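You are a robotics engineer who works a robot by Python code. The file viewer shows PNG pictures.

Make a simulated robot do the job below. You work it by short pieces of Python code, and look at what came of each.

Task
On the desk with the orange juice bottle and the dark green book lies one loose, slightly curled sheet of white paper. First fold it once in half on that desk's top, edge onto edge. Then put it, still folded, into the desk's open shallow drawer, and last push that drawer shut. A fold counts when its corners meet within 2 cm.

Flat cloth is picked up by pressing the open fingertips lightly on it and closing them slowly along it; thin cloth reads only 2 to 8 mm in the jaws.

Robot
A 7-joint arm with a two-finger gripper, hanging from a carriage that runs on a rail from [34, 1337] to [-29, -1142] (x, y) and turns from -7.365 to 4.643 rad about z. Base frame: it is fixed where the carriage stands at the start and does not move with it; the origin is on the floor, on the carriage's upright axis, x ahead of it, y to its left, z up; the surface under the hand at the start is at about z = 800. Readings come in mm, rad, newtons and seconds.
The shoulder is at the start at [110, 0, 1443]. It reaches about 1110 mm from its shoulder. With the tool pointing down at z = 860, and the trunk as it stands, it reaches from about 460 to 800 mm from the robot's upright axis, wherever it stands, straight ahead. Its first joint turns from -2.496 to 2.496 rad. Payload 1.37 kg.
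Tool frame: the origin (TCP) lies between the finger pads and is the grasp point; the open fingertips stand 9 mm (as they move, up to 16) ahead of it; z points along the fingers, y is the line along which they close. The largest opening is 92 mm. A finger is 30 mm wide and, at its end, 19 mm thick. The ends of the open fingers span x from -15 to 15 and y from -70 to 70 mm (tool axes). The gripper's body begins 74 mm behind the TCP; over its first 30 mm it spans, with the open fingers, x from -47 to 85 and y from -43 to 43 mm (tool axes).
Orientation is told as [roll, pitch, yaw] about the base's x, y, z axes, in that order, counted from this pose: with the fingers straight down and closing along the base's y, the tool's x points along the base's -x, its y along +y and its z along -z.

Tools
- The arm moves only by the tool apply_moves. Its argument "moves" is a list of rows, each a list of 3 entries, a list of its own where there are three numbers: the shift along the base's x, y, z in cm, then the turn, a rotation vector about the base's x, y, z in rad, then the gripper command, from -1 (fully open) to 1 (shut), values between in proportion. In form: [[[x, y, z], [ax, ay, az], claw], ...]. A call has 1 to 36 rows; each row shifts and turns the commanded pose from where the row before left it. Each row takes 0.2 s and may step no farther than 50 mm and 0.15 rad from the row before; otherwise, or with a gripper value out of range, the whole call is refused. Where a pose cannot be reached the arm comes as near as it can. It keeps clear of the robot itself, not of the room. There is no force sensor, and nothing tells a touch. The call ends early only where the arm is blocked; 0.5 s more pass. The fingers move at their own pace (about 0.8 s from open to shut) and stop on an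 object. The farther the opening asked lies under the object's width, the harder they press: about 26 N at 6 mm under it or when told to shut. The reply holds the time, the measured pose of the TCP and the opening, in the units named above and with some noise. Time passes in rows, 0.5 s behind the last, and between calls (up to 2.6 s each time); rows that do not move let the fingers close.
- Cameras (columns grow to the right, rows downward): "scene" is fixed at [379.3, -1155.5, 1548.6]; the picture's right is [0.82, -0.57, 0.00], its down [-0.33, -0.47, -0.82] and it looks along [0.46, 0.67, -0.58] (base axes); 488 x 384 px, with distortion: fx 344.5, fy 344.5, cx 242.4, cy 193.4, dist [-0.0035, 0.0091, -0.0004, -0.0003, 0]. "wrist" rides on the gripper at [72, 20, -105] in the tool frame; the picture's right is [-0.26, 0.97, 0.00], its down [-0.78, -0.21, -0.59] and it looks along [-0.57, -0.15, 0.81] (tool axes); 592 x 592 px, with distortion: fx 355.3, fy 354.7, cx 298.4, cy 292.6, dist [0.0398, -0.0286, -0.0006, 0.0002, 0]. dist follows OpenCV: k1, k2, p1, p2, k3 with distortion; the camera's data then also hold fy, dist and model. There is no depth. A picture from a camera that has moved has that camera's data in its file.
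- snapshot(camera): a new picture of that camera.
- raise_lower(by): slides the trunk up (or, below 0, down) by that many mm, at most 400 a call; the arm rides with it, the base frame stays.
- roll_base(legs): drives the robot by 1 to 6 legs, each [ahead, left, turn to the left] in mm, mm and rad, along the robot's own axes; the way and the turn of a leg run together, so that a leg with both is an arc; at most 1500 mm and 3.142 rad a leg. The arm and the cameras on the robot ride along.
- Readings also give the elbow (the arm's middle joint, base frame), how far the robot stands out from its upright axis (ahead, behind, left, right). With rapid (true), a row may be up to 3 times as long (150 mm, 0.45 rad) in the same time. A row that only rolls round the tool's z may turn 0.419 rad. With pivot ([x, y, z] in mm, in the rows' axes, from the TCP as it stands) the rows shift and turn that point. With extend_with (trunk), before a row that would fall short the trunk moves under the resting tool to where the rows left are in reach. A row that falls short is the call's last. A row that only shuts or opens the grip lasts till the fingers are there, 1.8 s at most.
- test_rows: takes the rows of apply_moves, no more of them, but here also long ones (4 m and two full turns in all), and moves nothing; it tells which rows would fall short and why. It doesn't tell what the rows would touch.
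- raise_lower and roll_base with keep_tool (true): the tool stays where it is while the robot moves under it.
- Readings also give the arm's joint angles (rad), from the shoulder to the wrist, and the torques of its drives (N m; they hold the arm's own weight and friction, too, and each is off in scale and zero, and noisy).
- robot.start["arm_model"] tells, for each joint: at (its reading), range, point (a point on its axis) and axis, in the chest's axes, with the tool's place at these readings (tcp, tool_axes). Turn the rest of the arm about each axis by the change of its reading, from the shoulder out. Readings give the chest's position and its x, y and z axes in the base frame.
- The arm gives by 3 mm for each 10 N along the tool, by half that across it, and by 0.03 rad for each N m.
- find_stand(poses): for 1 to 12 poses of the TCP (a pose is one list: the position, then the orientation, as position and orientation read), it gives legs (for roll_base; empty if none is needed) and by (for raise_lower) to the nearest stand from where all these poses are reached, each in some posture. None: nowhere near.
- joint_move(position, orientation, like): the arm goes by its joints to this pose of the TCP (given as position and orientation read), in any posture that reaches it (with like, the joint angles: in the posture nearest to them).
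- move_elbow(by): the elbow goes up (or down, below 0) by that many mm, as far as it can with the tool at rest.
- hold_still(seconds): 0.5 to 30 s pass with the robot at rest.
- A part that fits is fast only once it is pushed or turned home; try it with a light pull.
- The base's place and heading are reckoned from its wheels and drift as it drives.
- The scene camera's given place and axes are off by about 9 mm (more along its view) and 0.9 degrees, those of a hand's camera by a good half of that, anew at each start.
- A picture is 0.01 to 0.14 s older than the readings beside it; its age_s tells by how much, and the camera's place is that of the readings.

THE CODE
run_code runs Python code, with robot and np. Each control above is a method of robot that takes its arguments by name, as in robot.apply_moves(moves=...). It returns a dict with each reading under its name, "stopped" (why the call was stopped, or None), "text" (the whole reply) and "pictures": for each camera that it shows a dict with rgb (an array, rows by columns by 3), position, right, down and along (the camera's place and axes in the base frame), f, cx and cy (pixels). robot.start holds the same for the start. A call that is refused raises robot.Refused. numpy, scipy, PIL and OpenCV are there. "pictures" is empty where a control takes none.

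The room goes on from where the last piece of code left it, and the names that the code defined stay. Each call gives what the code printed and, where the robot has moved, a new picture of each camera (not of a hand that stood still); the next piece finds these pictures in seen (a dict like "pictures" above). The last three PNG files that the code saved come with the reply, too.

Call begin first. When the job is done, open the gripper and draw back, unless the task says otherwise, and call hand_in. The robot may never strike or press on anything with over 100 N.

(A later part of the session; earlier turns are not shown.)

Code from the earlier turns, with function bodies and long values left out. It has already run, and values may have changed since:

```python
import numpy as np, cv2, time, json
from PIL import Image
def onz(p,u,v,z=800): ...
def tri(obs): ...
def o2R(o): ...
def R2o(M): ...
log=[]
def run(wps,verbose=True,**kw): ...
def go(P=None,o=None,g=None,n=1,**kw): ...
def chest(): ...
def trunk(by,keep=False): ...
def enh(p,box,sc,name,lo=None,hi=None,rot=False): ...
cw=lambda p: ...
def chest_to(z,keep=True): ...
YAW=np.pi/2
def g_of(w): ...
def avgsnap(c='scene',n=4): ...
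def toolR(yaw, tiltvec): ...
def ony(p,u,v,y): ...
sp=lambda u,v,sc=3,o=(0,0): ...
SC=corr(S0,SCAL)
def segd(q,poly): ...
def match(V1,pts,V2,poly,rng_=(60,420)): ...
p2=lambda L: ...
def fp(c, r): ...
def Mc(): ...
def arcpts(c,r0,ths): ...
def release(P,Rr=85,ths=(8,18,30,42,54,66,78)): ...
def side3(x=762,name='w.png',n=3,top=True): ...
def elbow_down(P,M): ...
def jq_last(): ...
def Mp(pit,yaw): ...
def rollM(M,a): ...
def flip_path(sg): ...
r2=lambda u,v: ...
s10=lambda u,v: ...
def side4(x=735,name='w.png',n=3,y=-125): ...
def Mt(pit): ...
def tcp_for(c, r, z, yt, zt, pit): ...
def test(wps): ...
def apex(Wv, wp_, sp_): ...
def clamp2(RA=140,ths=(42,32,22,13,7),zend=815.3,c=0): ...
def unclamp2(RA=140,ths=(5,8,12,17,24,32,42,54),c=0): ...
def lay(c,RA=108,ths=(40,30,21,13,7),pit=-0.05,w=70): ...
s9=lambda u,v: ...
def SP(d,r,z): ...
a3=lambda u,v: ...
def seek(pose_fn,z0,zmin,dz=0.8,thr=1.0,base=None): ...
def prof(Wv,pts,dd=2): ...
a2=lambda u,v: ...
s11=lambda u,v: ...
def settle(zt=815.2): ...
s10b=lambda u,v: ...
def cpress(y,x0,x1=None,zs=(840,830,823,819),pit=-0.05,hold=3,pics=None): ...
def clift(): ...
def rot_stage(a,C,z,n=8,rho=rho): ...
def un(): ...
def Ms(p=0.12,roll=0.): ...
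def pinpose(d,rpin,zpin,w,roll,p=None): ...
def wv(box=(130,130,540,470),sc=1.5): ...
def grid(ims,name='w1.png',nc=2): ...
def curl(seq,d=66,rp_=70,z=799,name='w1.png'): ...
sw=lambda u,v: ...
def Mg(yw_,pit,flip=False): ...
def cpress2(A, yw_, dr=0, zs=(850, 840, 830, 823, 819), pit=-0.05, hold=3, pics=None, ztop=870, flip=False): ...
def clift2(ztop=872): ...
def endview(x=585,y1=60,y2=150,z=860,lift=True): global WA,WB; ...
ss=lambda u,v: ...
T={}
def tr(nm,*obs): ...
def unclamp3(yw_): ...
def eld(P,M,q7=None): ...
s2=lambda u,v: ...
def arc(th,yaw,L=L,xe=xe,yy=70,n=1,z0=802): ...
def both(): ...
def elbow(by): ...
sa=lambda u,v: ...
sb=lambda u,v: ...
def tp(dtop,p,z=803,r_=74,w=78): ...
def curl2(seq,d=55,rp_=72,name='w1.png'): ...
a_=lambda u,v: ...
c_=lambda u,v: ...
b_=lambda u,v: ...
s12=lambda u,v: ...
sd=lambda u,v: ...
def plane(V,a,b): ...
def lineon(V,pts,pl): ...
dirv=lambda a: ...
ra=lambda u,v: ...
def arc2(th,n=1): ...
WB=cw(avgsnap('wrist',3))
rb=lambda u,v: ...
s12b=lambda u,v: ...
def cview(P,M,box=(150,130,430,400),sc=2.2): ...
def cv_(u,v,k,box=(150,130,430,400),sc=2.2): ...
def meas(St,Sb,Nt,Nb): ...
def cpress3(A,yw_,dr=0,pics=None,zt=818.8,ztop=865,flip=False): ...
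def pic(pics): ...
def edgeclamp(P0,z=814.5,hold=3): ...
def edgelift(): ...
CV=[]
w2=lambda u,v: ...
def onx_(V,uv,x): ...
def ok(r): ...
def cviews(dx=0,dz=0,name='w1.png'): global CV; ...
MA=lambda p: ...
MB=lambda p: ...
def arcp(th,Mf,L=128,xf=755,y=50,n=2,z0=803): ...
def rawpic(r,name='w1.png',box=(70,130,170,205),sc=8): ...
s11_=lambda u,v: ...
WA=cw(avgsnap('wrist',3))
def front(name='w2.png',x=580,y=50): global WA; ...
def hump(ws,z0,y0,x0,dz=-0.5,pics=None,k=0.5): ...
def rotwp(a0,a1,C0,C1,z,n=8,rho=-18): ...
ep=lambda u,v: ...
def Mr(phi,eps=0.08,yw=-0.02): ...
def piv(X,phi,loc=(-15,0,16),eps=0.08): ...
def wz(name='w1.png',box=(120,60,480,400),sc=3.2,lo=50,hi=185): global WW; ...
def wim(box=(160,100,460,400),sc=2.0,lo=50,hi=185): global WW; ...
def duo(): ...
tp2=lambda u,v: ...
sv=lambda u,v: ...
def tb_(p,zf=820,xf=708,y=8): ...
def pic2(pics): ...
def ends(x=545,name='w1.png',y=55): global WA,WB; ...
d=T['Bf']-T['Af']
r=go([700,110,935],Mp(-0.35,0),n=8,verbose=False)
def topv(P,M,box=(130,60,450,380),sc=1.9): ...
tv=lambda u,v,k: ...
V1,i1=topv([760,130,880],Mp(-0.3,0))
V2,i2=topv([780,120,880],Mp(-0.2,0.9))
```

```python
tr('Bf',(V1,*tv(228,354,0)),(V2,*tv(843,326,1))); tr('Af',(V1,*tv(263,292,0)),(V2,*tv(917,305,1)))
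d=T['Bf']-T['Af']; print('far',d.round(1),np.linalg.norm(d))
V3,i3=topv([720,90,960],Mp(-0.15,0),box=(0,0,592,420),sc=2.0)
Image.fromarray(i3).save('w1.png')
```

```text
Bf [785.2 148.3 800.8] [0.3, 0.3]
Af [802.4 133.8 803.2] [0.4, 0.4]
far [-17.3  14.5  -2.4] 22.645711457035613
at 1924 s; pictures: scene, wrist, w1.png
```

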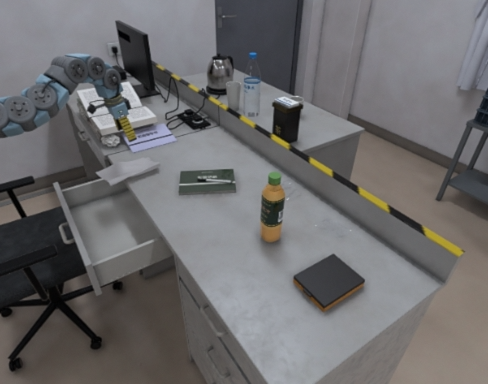

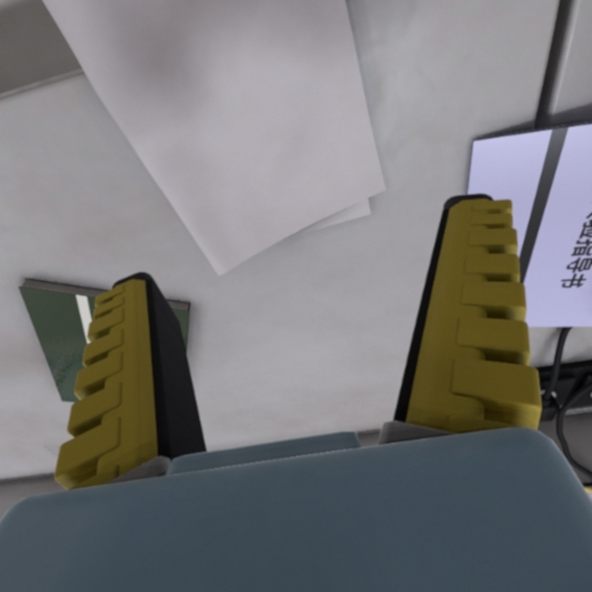

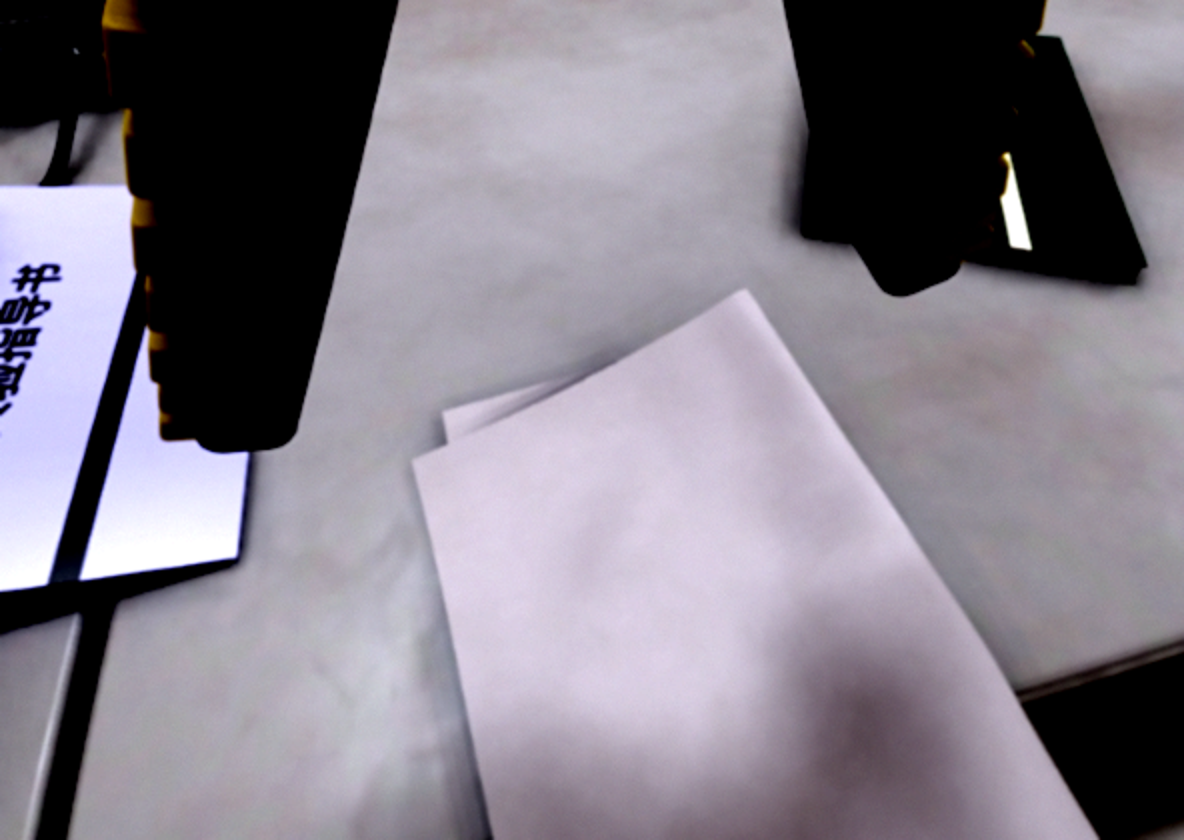

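```python
def slidewp(C,a,z,loc=(28.5,42.9)):
    p=np.array(C,float)+loc[0]*dirv(a)+loc[1]*dirv(a+np.pi/2)
    return ([p[0],p[1],z],o2R([0,0,a-np.pi/2]),None,1)
chest_to(1405)
r=run([slidewp((697,66),0.08,900)[:3]+(12,)]); assert ok(r)
if r['elbow'][2]>1170: elbow(-60)
a1=np.pi/2-0.025
W_=[slidewp((697,66),0.08,811),slidewp((742,60),0.08,811)]+[slidewp((742,60-2*f),0.08+(a1-0.08)*f,811) for f in (0.25,0.5,0.75,1)]
print(test(W_))
```

```text
t 1925.2 pos [720.8, 90.5, 960.4] ori [-0.005, -0.15, 0.006] w 92.0 stop None
  q [-0.607, 0.229, 0.468, 0.344, 0.754, -0.667, 0.386] tau [-0.9, 21.82, 7.24, 5.65, -0.19, 0.01, -0.16] elbow [477.4, 7.7, 1156.1] trunk [-322.0, 259.0]
t 1928.0 pos [723.6, 111.2, 901.1] ori [-0.003, -0.001, -1.489] w 92.0 stop None
  q [-0.995, 0.318, 0.55, 0.119, 0.546, -0.571, 1.557] tau [-1.92, 19.24, 9.57, 5.38, -0.03, 0.09, -0.23] elbow [497.6, 98.7, 1182.1] trunk [-322.0, 259.0]
t 1930.4 pos [722.4, 112.4, 898.2] ori [-0.003, -0.001, -1.489] w 92.0 stop None
  q [-0.653, 0.281, 0.393, 0.262, 0.541, -0.667, 1.745] tau [-0.21, 23.86, 7.35, 6.4, -0.09, 0.08, -0.15] elbow [504.3, 53.2, 1127.0] trunk [-295.0, 286.0]
every row is in reach
True
at 1930 s; pictures: scene, wrist
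```

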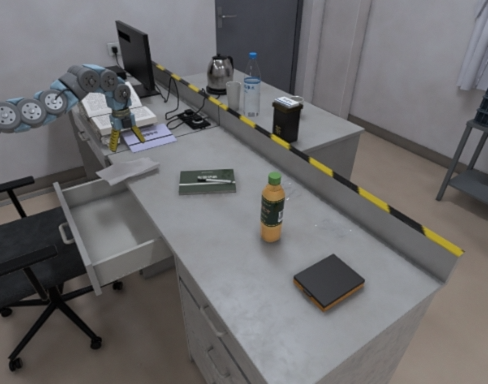

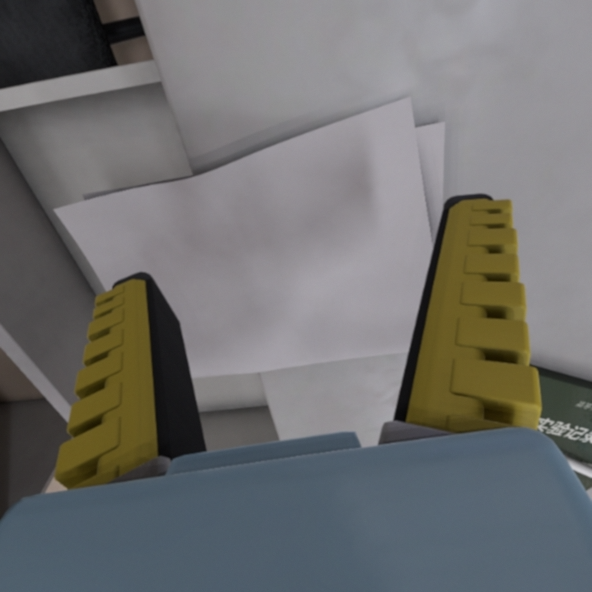

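```python
pics=[]
r=run([slidewp((697,66),0.08,z)[:3]+(n,) for z,n in [(850,4),(825,3),(816,3),(812,2)]]+[(None,None,None,1)]); assert ok(r)
e=r['position'][2]-811.2; zz=812-np.clip(e,0,2.5); print(zz)
r=run([slidewp((697,66),0.08,zz)[:3]+(1,),slidewp((742,60),0.08,zz)[:3]+(10,)]); assert ok(r); pic(pics)
for fs in ([0.1,0.2,0.3,0.4,0.5],[0.6,0.7,0.8,0.9,1.0]):
    r=run([slidewp((742,60-2*f),0.08+(a1-0.08)*f,zz)[:3]+(3,) for f in fs]); assert ok(r); pic(pics)
grid(pics,'w1.png',1)
```

```text
t 1933.0 pos [722.7, 112.1, 813.7] ori [-0.003, -0.001, -1.489] w 92.0 stop None
  q [-0.723, 0.288, 0.374, 0.166, 0.461, -0.555, 1.644] tau [-0.16, 23.48, 8.45, 5.52, -0.04, -0.09, -0.1] elbow [500.0, 79.1, 1101.2] trunk [-303.0, 278.0]
809.5
t 1935.7 pos [769.0, 106.3, 810.8] ori [-0.003, -0.003, -1.489] w 92.0 stop None
  q [-0.475, 0.41, 0.204, 0.023, 0.134, -0.45, 1.546] tau [-1.03, 21.77, 1.03, 3.36, 0.0, 0.1, -0.18] elbow [560.7, 91.8, 1155.3] trunk [-303.0, 278.0]
t 1939.2 pos [733.6, 111.0, 810.4] ori [0.0, 0.001, -0.76] w 92.0 stop None
  q [-0.452, 0.29, 0.201, 0.209, 0.26, -0.579, 0.944] tau [-0.27, 9.79, 1.46, 2.49, -0.02, -1.76, -0.05] elbow [504.5, 68.1, 1084.4] trunk [-303.0, 278.0]
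t 1943.0 pos [702.4, 87.0, 810.3] ori [-0.002, 0.001, -0.026] w 92.0 stop None
  q [-0.401, 0.234, 0.213, 0.288, 0.337, -0.628, 0.251] tau [1.46, 5.34, 2.68, -8.97, -0.31, -2.09, -0.32] elbow [480.7, 38.1, 1061.6] trunk [-303.0, 278.0]
at 1943 s; pictures: scene, wrist, w1.png
```

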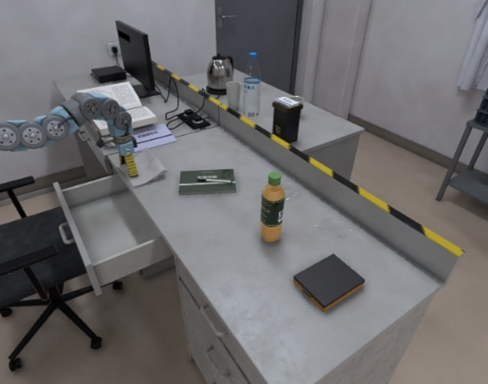

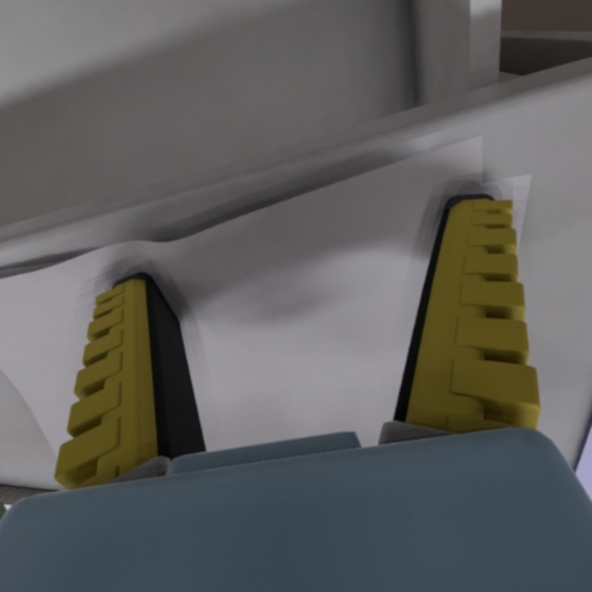

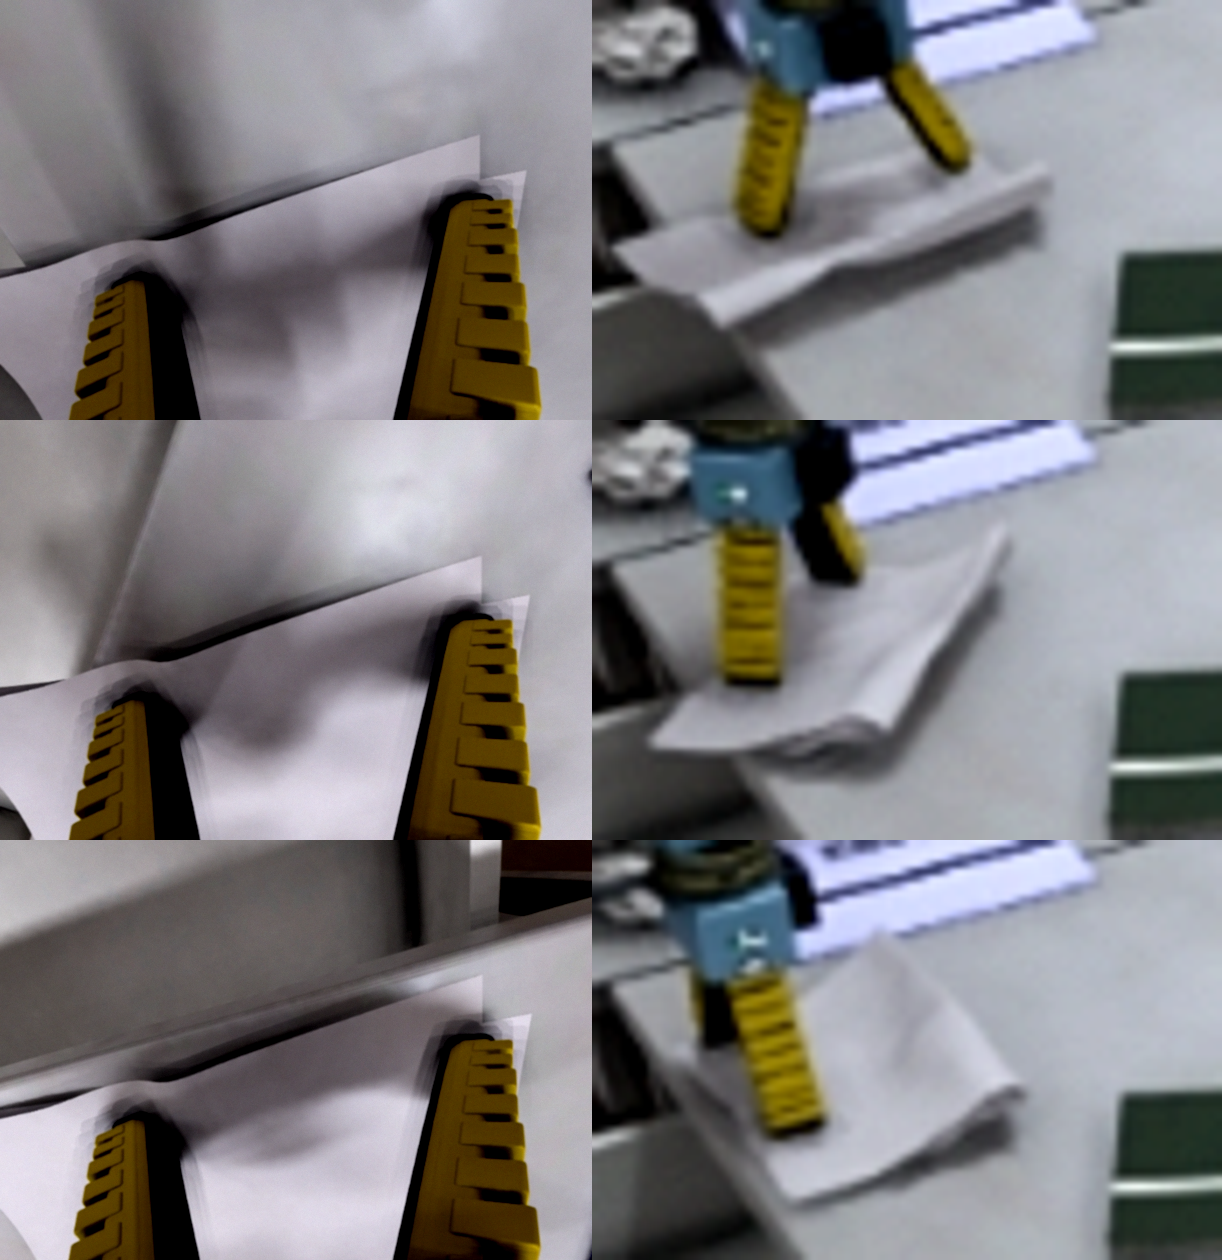

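```python
r=edgelift(); assert ok(r)
r=go([680,70,925],Mp(-0.3,0),n=5,verbose=False); chest_to(1430)
r=go([605,30,915],Mp(-0.5,0),n=6); assert ok(r)
cviews(-10,0); front()
```

```text
t 1950.8 pos [680.7, 71.2, 924.6] ori [-0.005, -0.297, 0.002] w 92.0 stop None
  q [-0.559, 0.117, 0.538, 0.414, 0.92, -0.572, 0.592] tau [0.42, 18.13, 8.24, 3.27, -0.44, 0.29, -0.14] elbow [420.9, -57.5, 1135.9] trunk [-347.0, 234.0]
t 1952.4 pos [606.3, 31.2, 915.0] ori [-0.004, -0.502, -0.002] w 92.0 stop None
  q [-0.195, 0.017, 0.508, 0.565, 0.796, -0.534, 0.749] tau [0.41, 14.28, 2.85, 3.58, -0.75, 0.64, -0.15] elbow [317.7, -118.1, 1101.1] trunk [-347.0, 234.0]
at 1961 s; pictures: scene, wrist, w1.png, w2.png
```

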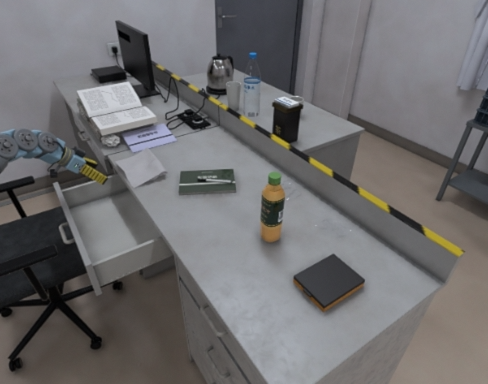

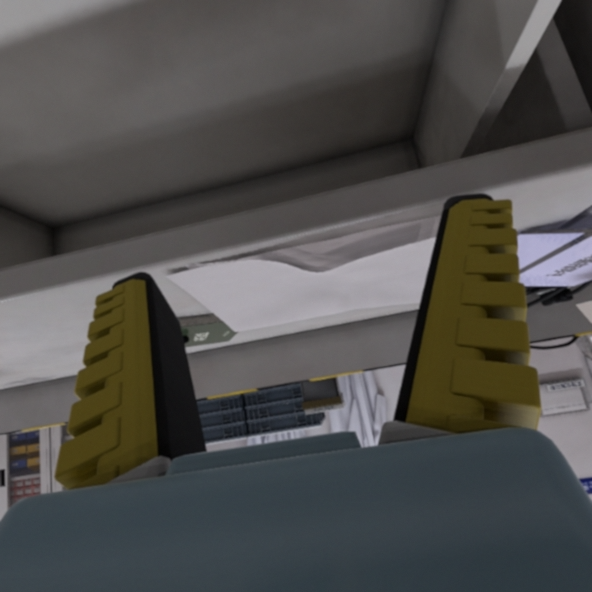

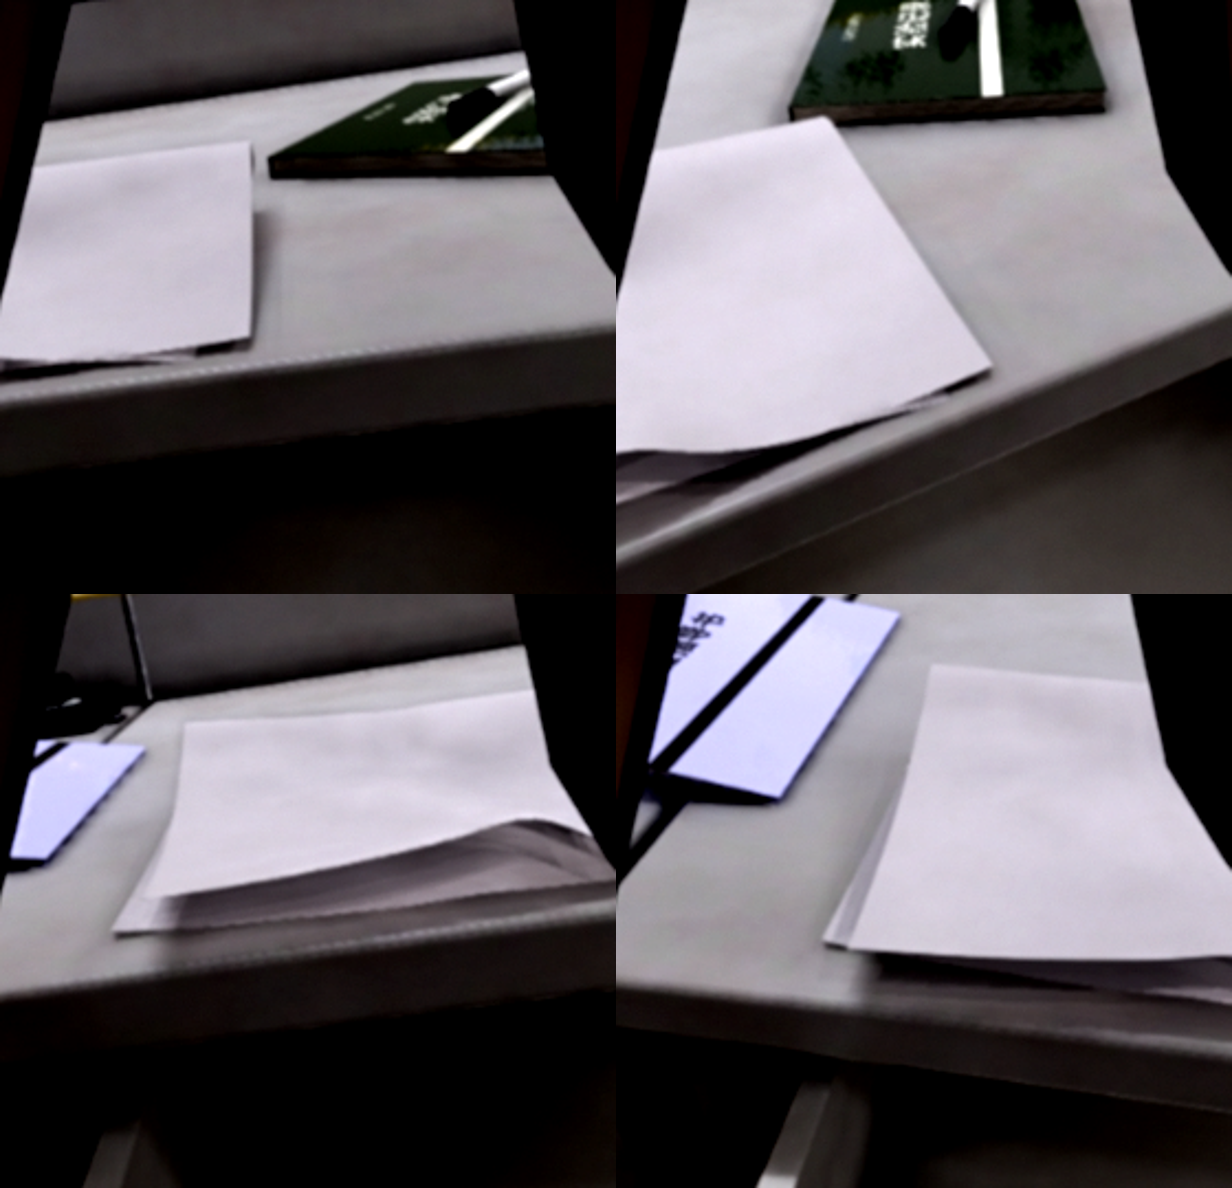

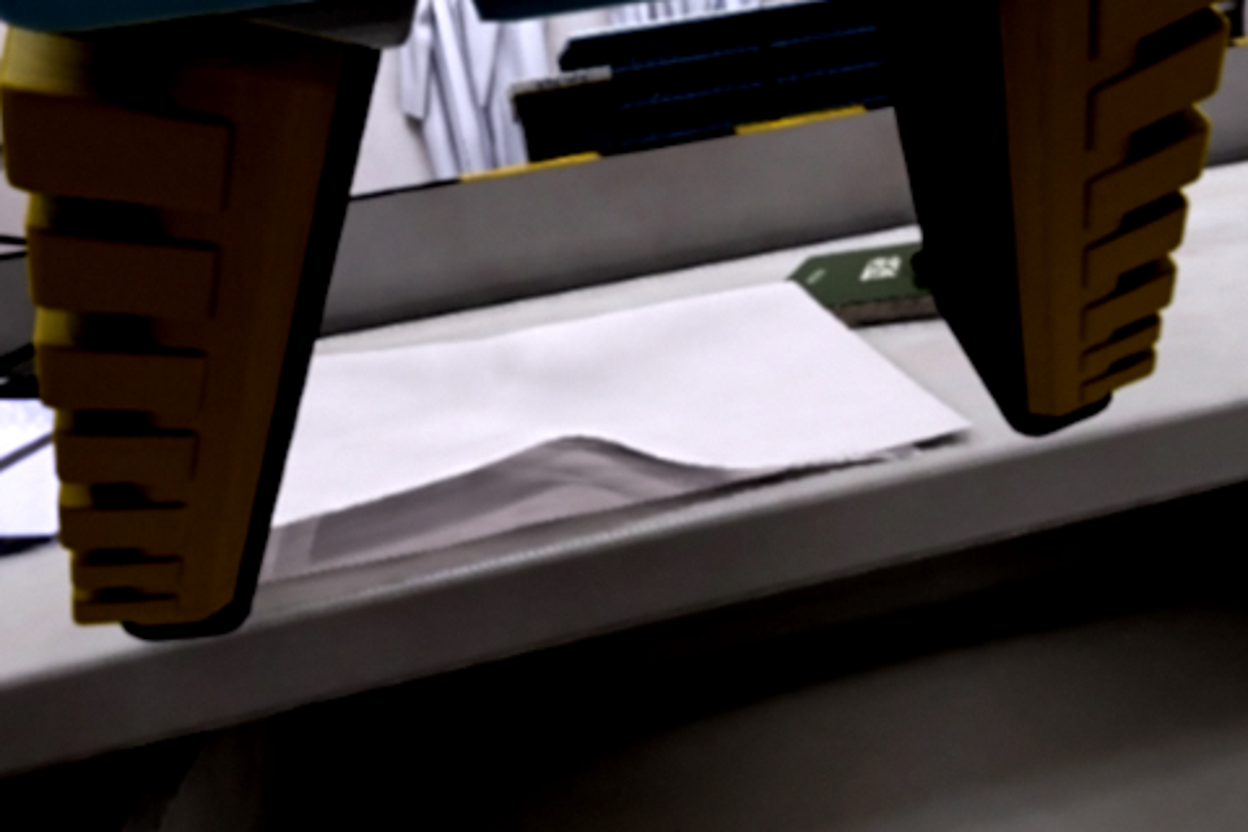

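```python
meas(((251,336),(992,368)),((196,355),(950,396)),((143,897),(846,949)),((114,931),(824,940)))
tr('fS',(CV[0],*cv_(249,142,0)),(CV[1],*cv_(825,116,1)))
tr('fN',(CV[2],*cv_(186,723,2)),(CV[3],*cv_(931,665,3)))
print('top edge',[onx_(WA,w2(*p),667) for p in [(275,526),(380,500),(480,467),(570,435),(650,455),(730,469),(850,455),(968,428)]])
print('bot edge',[onx_(WA,w2(*p),672) for p in [(262,582),(400,556),(500,534),(600,514),(700,490),(800,471),(915,450)]])
```

```text
St [666.  -51.  803.2] [0.2, 0.2]
Sb [664.3 -36.1 801. ] [0.0, 0.0]
Nt [661.9 152.2 821.5] [0.7, 0.7]
Nb [681.4 167.  805.2] [0.4, 0.4]
S [  1.7 -14.9   2.2] 15.2
N [-19.5 -14.8  16.3] 29.4
fS [790.7 -51.  832.6] [0.9, 0.9]
fN [800.1 152.7 842. ] [0.7, 0.7]
top edge [array([667., 122., 818.]), array([667.,  99., 819.]), array([667.,  75., 821.]), array([667.,  53., 824.]), array([667.,  34., 815.]), array([667.,  15., 807.]), array([667., -16., 803.]), array([667., -49., 803.])]
bot edge [array([672., 129., 804.]), array([672.,  98., 803.]), array([672.,  74., 802.]), array([672.,  49., 801.]), array([672.,  23., 802.]), array([672.,  -4., 800.]), array([672., -36., 799.])]
at 1961 s; pictures: none, as the robot has not moved
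```

```python
print('fold top',[onx_(WA,w2(*p),796) for p in [(320,352),(390,347),(450,340),(520,326),(590,310),(650,297),(720,288),(790,281)]])
print('stack top est',[tri([(SC,100,118),(SC,100,118)]) if False else ony(SC,*p,300).round(0) for p in [(100,135),(98,124),(150,122),(148,113)]])
r=go([620,60,935],Mp(-0.45,0),n=5,verbose=False)
r=go([720,130,945],MB(0),n=14); assert ok(r)
Mv=toolR(-YAW+0.12,[-0.45,0,0])
print(test([([735,200,905],Mv,None,1)]))
```

```text
fold top [array([796., 124., 841.]), array([796., 100., 837.]), array([796.,  79., 836.]), array([796.,  53., 836.]), array([796.,  26., 836.]), array([796.,   3., 837.]), array([796., -25., 835.]), array([796., -53., 832.])]
stack top est [array([665., 300., 876.]), array([668., 300., 926.]), array([893., 300., 879.]), array([890., 300., 924.])]
t 1965.7 pos [720.7, 129.2, 943.8] ori [-0.001, -0.007, -1.571] w 92.0 stop None
  q [-0.892, 0.293, 0.499, 0.19, 0.586, -0.621, 1.772] tau [-1.51, 21.35, 9.02, 5.89, -0.06, -0.02, -0.08] elbow [497.8, 86.8, 1199.4] trunk [-347.0, 234.0]
would fall short: row 1 (row 1: the arm can't take that pose from this posture; short by 10.0 mm and 0.052 rad; the last pose is in reach with the trunk moved by -50.0 mm; with extend_with the robot looks for a place from which the rows are in reach)
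False
at 1966 s; pictures: scene, wrist
```

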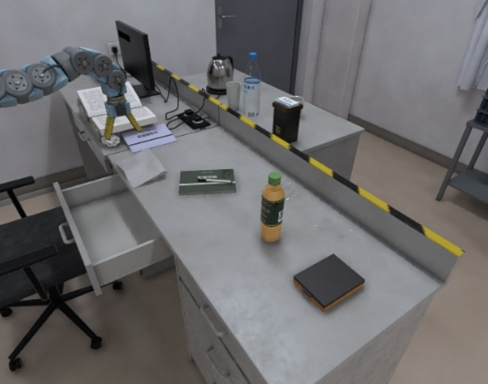

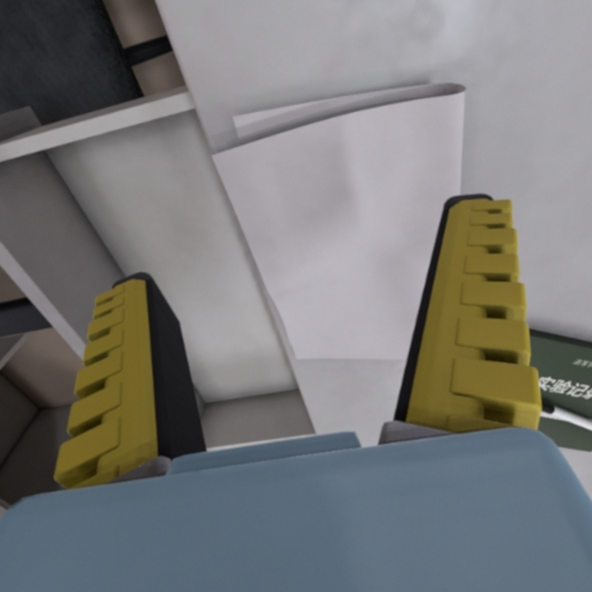

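```python
chest_to(1385)
Mv=toolR(-YAW+0.1,[-0.25,0,0])
assert test([([760,175,885],Mv,None,1)])
r=go([760,175,885],Mv,n=6); assert ok(r)
V=cw(avgsnap('wrist',4)); enh(V,(120,100,470,340),3.5,'w1.png',70,190,rot=True)
sv=lambda u,v: sp(1224-u,839-v,3.5,(120,100))
print(V['position'])
```

```text
t 1967.1 pos [719.2, 130.2, 944.2] ori [-0.004, -0.002, -1.569] w 92.0 stop None
  q [-0.909, 0.304, 0.539, 0.211, 0.628, -0.66, 1.785] tau [-0.08, 19.55, 9.22, 6.44, -0.19, -0.15, -0.19] elbow [499.4, 82.8, 1176.8] trunk [-300.0, 281.0]
every row is in reach
t 1968.8 pos [760.2, 175.4, 883.8] ori [-0.03, -0.255, -1.468] w 92.0 stop None
  q [-0.609, 0.45, 0.159, 0.024, -0.175, -0.511, 1.78] tau [-1.12, 27.29, -0.04, 4.87, -0.52, -0.43, -0.23] elbow [550.8, 188.7, 1203.6] trunk [-300.0, 281.0]
[772.627 273.298 967.874]
at 1969 s; pictures: scene, wrist, w1.png
```

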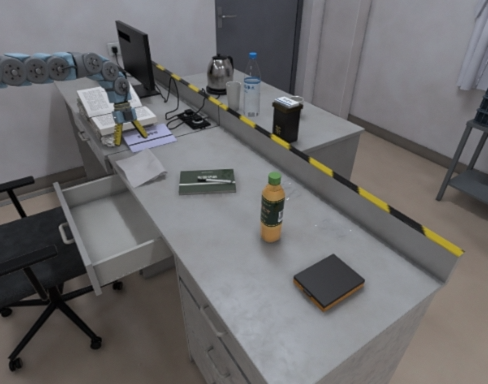

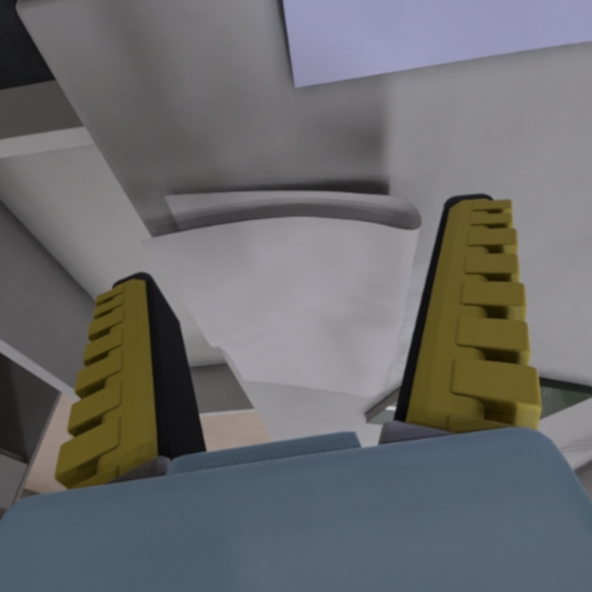

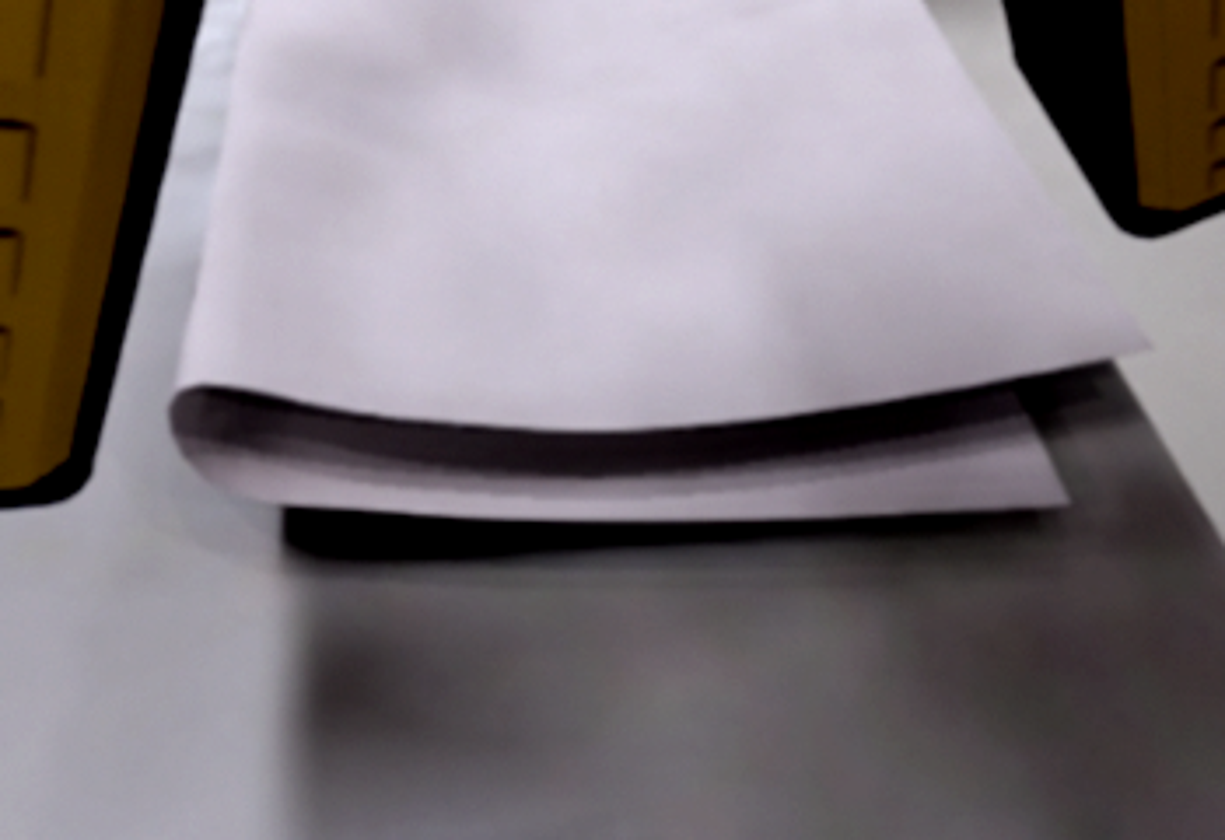

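```python
print('B',[ony(V,*sv(*p),152.5).round(0)[[0,2]].tolist() for p in [(170,410),(200,386),(300,402),(400,420),(500,428),(600,432),(700,427),(800,414),(900,397),(1000,379),(1154,349)]])
print('A',[ony(V,*sv(*p),y).round(0)[[0,2]].tolist() for p,y in [((185,455),155),((240,495),156),((300,505),157),((450,515),159),((600,520),161),((750,520),163),((900,514),165),((1070,505),167)]])
tr('Nt2',(V,*sv(1154,349)),(CV[2],*cv_(143,897,2)),(CV[3],*cv_(846,949,3)))
tr('Nb2',(V,*sv(1070,505)),(CV[2],*cv_(114,931,2)),(CV[3],*cv_(824,940,3)))
```

```text
B [[819.0, 833.0], [814.0, 837.0], [802.0, 831.0], [789.0, 824.0], [774.0, 818.0], [759.0, 814.0], [744.0, 811.0], [727.0, 811.0], [711.0, 811.0], [695.0, 812.0], [669.0, 814.0]]
A [[818.0, 826.0], [813.0, 817.0], [805.0, 814.0], [783.0, 808.0], [761.0, 804.0], [738.0, 800.0], [714.0, 798.0], [687.0, 797.0]]
Nt2 [670.  154.5 816.3] [1.0, 2.0, 2.3]
Nb2 [688.1 169.4 800.7] [0.6, 1.5, 1.6]
at 1969 s; pictures: none, as the robot has not moved
```

```python
r=go([760,140,900],MB(0),n=5); assert ok(r)
Mc_=Mg(np.pi,-0.05,True)   # same yaw as MB, +x finger lower
print(R2o(Mc_).round(2), (Mc_@[0,40,15]).round(1),(Mc_@[0,-40,15]).round(1))
def lp(ax,ztip,y): return ([ax-51,y,ztip+15.5],Mc_,g_of(70))
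print(test([(lp(818,850,140)[0],Mc_,None,1),(lp(836,803,140)[0],None,None,1)]))
```

```text
t 1970.2 pos [760.7, 141.0, 898.7] ori [-0.007, -0.005, -1.57] w 92.0 stop None
  q [-0.799, 0.513, 0.398, -0.058, 0.019, -0.442, 1.571] tau [0.55, 23.46, -0.84, 5.37, -0.11, 0.13, -0.18] elbow [552.9, 142.6, 1247.7] trunk [-300.0, 281.0]
[-0.05  0.   -1.57] [ 39.2  -0.  -17. ] [-40.7   0.  -13. ]
would fall short: row 2 (row 2: the arm can't take that pose from this posture; short by 27.0 mm and 0.0 rad; the last pose is in reach with the trunk moved by -50.0 mm; with extend_with the robot looks for a place from which the rows are in reach)
False
at 1970 s; pictures: scene, wrist
```

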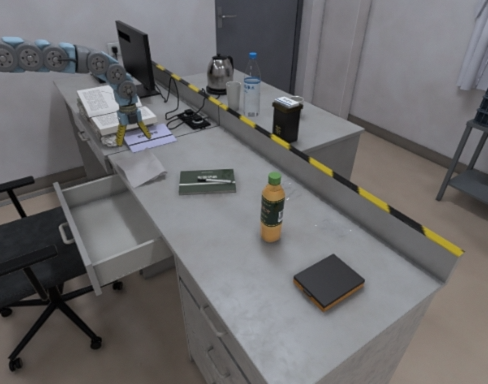

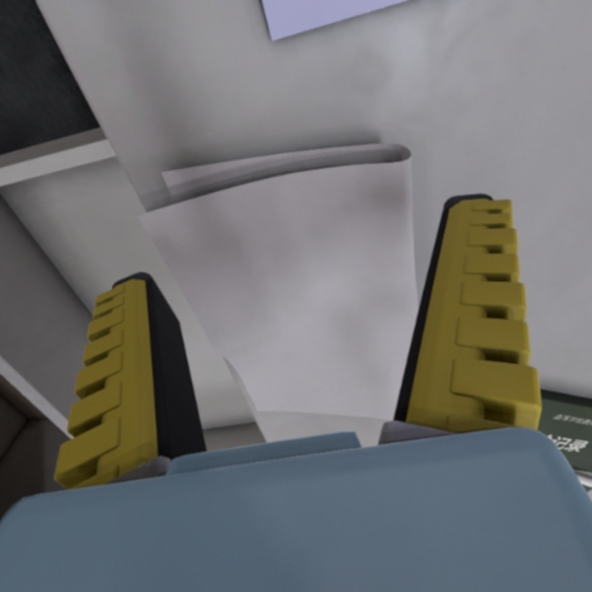

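```python
r=go([760,140,872],n=3,verbose=False)
r=trunk(-45,True)
print(chest())
print(test([(lp(818,850,140)[0],Mc_,None,1),(lp(836,803,140)[0],None,None,1),(lp(836,803,85)[0],None,None,1),(lp(818,850,85)[0],None,None,1)]))
```

```text
t 1972.6 pos [759.7, 140.6, 871.2] ori [-0.004, 0.002, -1.569] w 92.0 stop None
  q [-0.831, 0.527, 0.422, -0.059, -0.007, -0.447, 1.555] tau [0.64, 24.01, -2.28, 5.79, -0.1, 0.13, -0.2] elbow [551.6, 144.3, 1218.0] trunk [-249.0, 332.0]
[  -1.2   -0.8 1332.8]
would fall short: row 2 (row 2: the arm can't take that pose from this posture; short by 5.0 mm and 0.0 rad; another posture of the arm reaches the last pose; with extend_with the robot looks for a place from which the rows are in reach)
False
at 1973 s; pictures: scene, wrist
```

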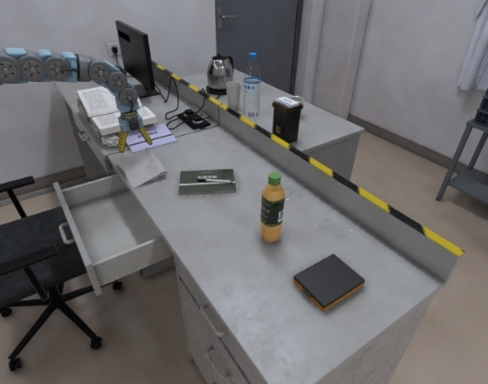

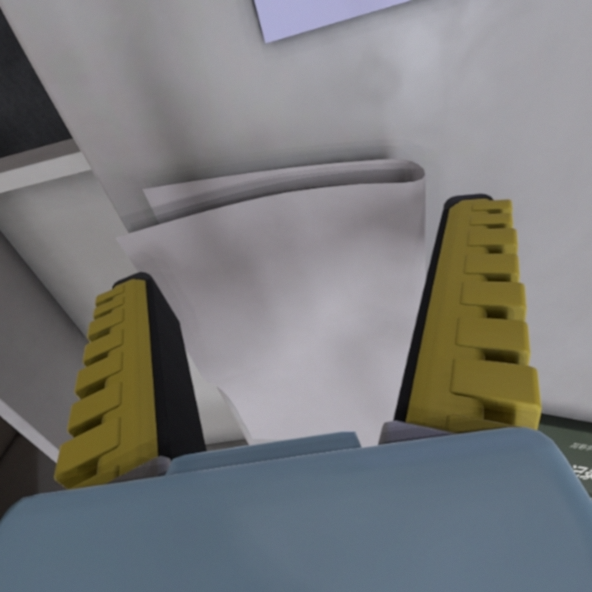

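```python
Mc_=Mg(np.pi,-0.035,True)
def lp(ax,ztip,y): return ([ax-58,y,ztip+13.2],Mc_,g_of(84))
assert test([(lp(818,850,140)[0],Mc_,None,1),(lp(835,803,140)[0],None,None,1),(lp(835,803,85)[0],None,None,1)])
ims=[]
def wim2(box=(120,100,520,340),sc=1.55): return wim(box,sc,70,190)[::-1,::-1]
r=run([lp(818,850,140)+(3,),(None,None,None,2),lp(819,838,140)+(3,)]); assert ok(r); ims.append(wim2())
for ax,zt in [(821,826),(824,818),(829,812)]:
    r=run([lp(ax,zt,140)+(3,)]); assert ok(r); ims.append(wim2())
grid(ims,'w1.png')
```

```text
every row is in reach
t 1974.6 pos [760.5, 139.0, 849.1] ori [-0.034, -0.001, -1.568] w 84.4 stop None
  q [-0.74, 0.501, 0.36, -0.042, 0.044, -0.463, 1.585] tau [-0.94, 26.54, -0.12, 8.37, -0.14, -0.04, -0.15] elbow [561.6, 134.6, 1197.2] trunk [-249.0, 332.0]
t 1976.0 pos [762.4, 139.9, 838.1] ori [-0.034, -0.003, -1.568] w 84.4 stop None
  q [-0.698, 0.487, 0.328, -0.031, 0.066, -0.464, 1.6] tau [-1.04, 27.0, 0.42, 6.38, -0.1, -0.16, -0.18] elbow [560.7, 134.9, 1184.4] trunk [-249.0, 332.0]
t 1976.8 pos [764.5, 138.0, 831.4] ori [-0.034, -0.003, -1.569] w 84.4 stop None
  q [-0.661, 0.476, 0.304, -0.021, 0.08, -0.468, 1.613] tau [-0.79, 28.46, 0.13, 7.62, -0.05, -0.31, -0.18] elbow [563.4, 129.0, 1172.2] trunk [-249.0, 332.0]
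t 1978.5 pos [770.2, 139.5, 823.7] ori [-0.034, -0.003, -1.568] w 84.4 stop None
  q [-0.595, 0.463, 0.258, -0.003, 0.091, -0.478, 1.639] tau [-0.5, 28.02, 1.16, 6.71, -0.1, -0.21, -0.24] elbow [568.2, 123.3, 1163.3] trunk [-249.0, 332.0]
at 1979 s; pictures: scene, wrist, w1.png
```

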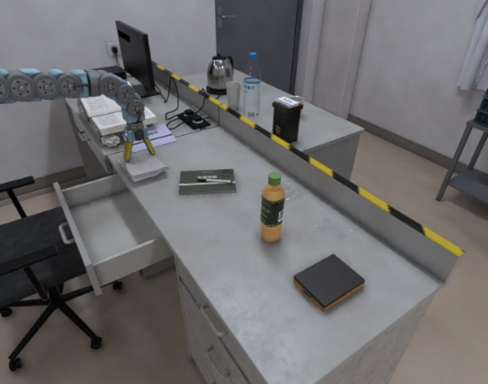

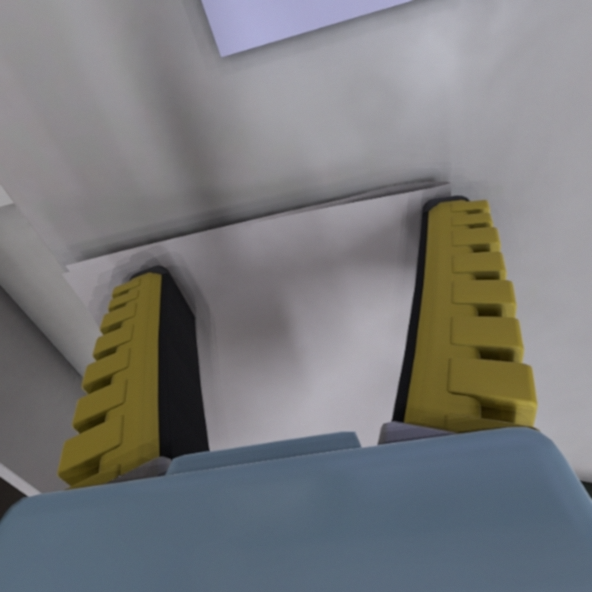

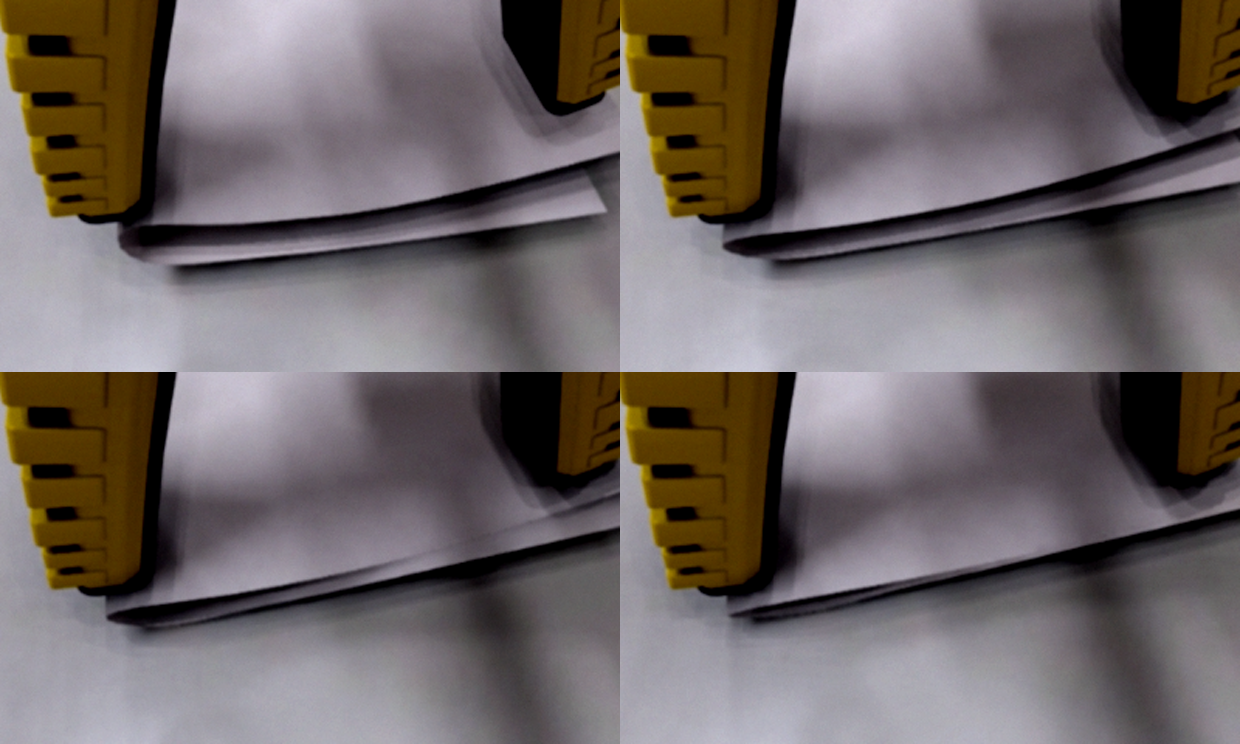

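```python
ims=[]
for ax,zt in [(830,807.5),(831,805)]:
    r=run([lp(ax,zt,140)+(2,),(None,None,None,2)]); assert ok(r); ims.append(wim2())
r=run([lp(829,812,140)+(3,),lp(824,820,140)+(3,),lp(821,830,140)+(3,),lp(819,842,140)+(4,),lp(818,860,140)+(4,),(None,None,None,2)]); assert ok(r)
W=cw(avgsnap('wrist',3)); enh(W,(80,100,480,340),3.1,'w2.png',70,190,rot=True); Wa=W
grid(ims,'w1.png')
```

```text
t 1979.8 pos [772.1, 139.3, 819.8] ori [-0.034, -0.003, -1.568] w 84.4 stop None
  q [-0.564, 0.457, 0.237, 0.003, 0.093, -0.48, 1.651] tau [-0.14, 28.47, 0.66, 6.3, -0.02, -0.11, -0.21] elbow [571.4, 123.2, 1157.5] trunk [-249.0, 332.0]
t 1980.7 pos [772.8, 138.9, 817.0] ori [-0.034, -0.003, -1.568] w 84.4 stop None
  q [-0.539, 0.454, 0.222, 0.007, 0.091, -0.482, 1.66] tau [-0.64, 28.03, 0.5, 5.44, -0.1, 0.02, -0.32] elbow [566.1, 121.8, 1152.5] trunk [-249.0, 332.0]
t 1984.8 pos [761.1, 140.8, 872.0] ori [-0.032, -0.001, -1.57] w 84.4 stop None
  q [-0.792, 0.499, 0.391, -0.026, 0.049, -0.483, 1.573] tau [-0.22, 24.53, -0.91, 5.79, -0.16, 0.06, -0.15] elbow [554.7, 142.5, 1206.5] trunk [-249.0, 332.0]
at 1985 s; pictures: scene, wrist, w2.png, w1.png
```

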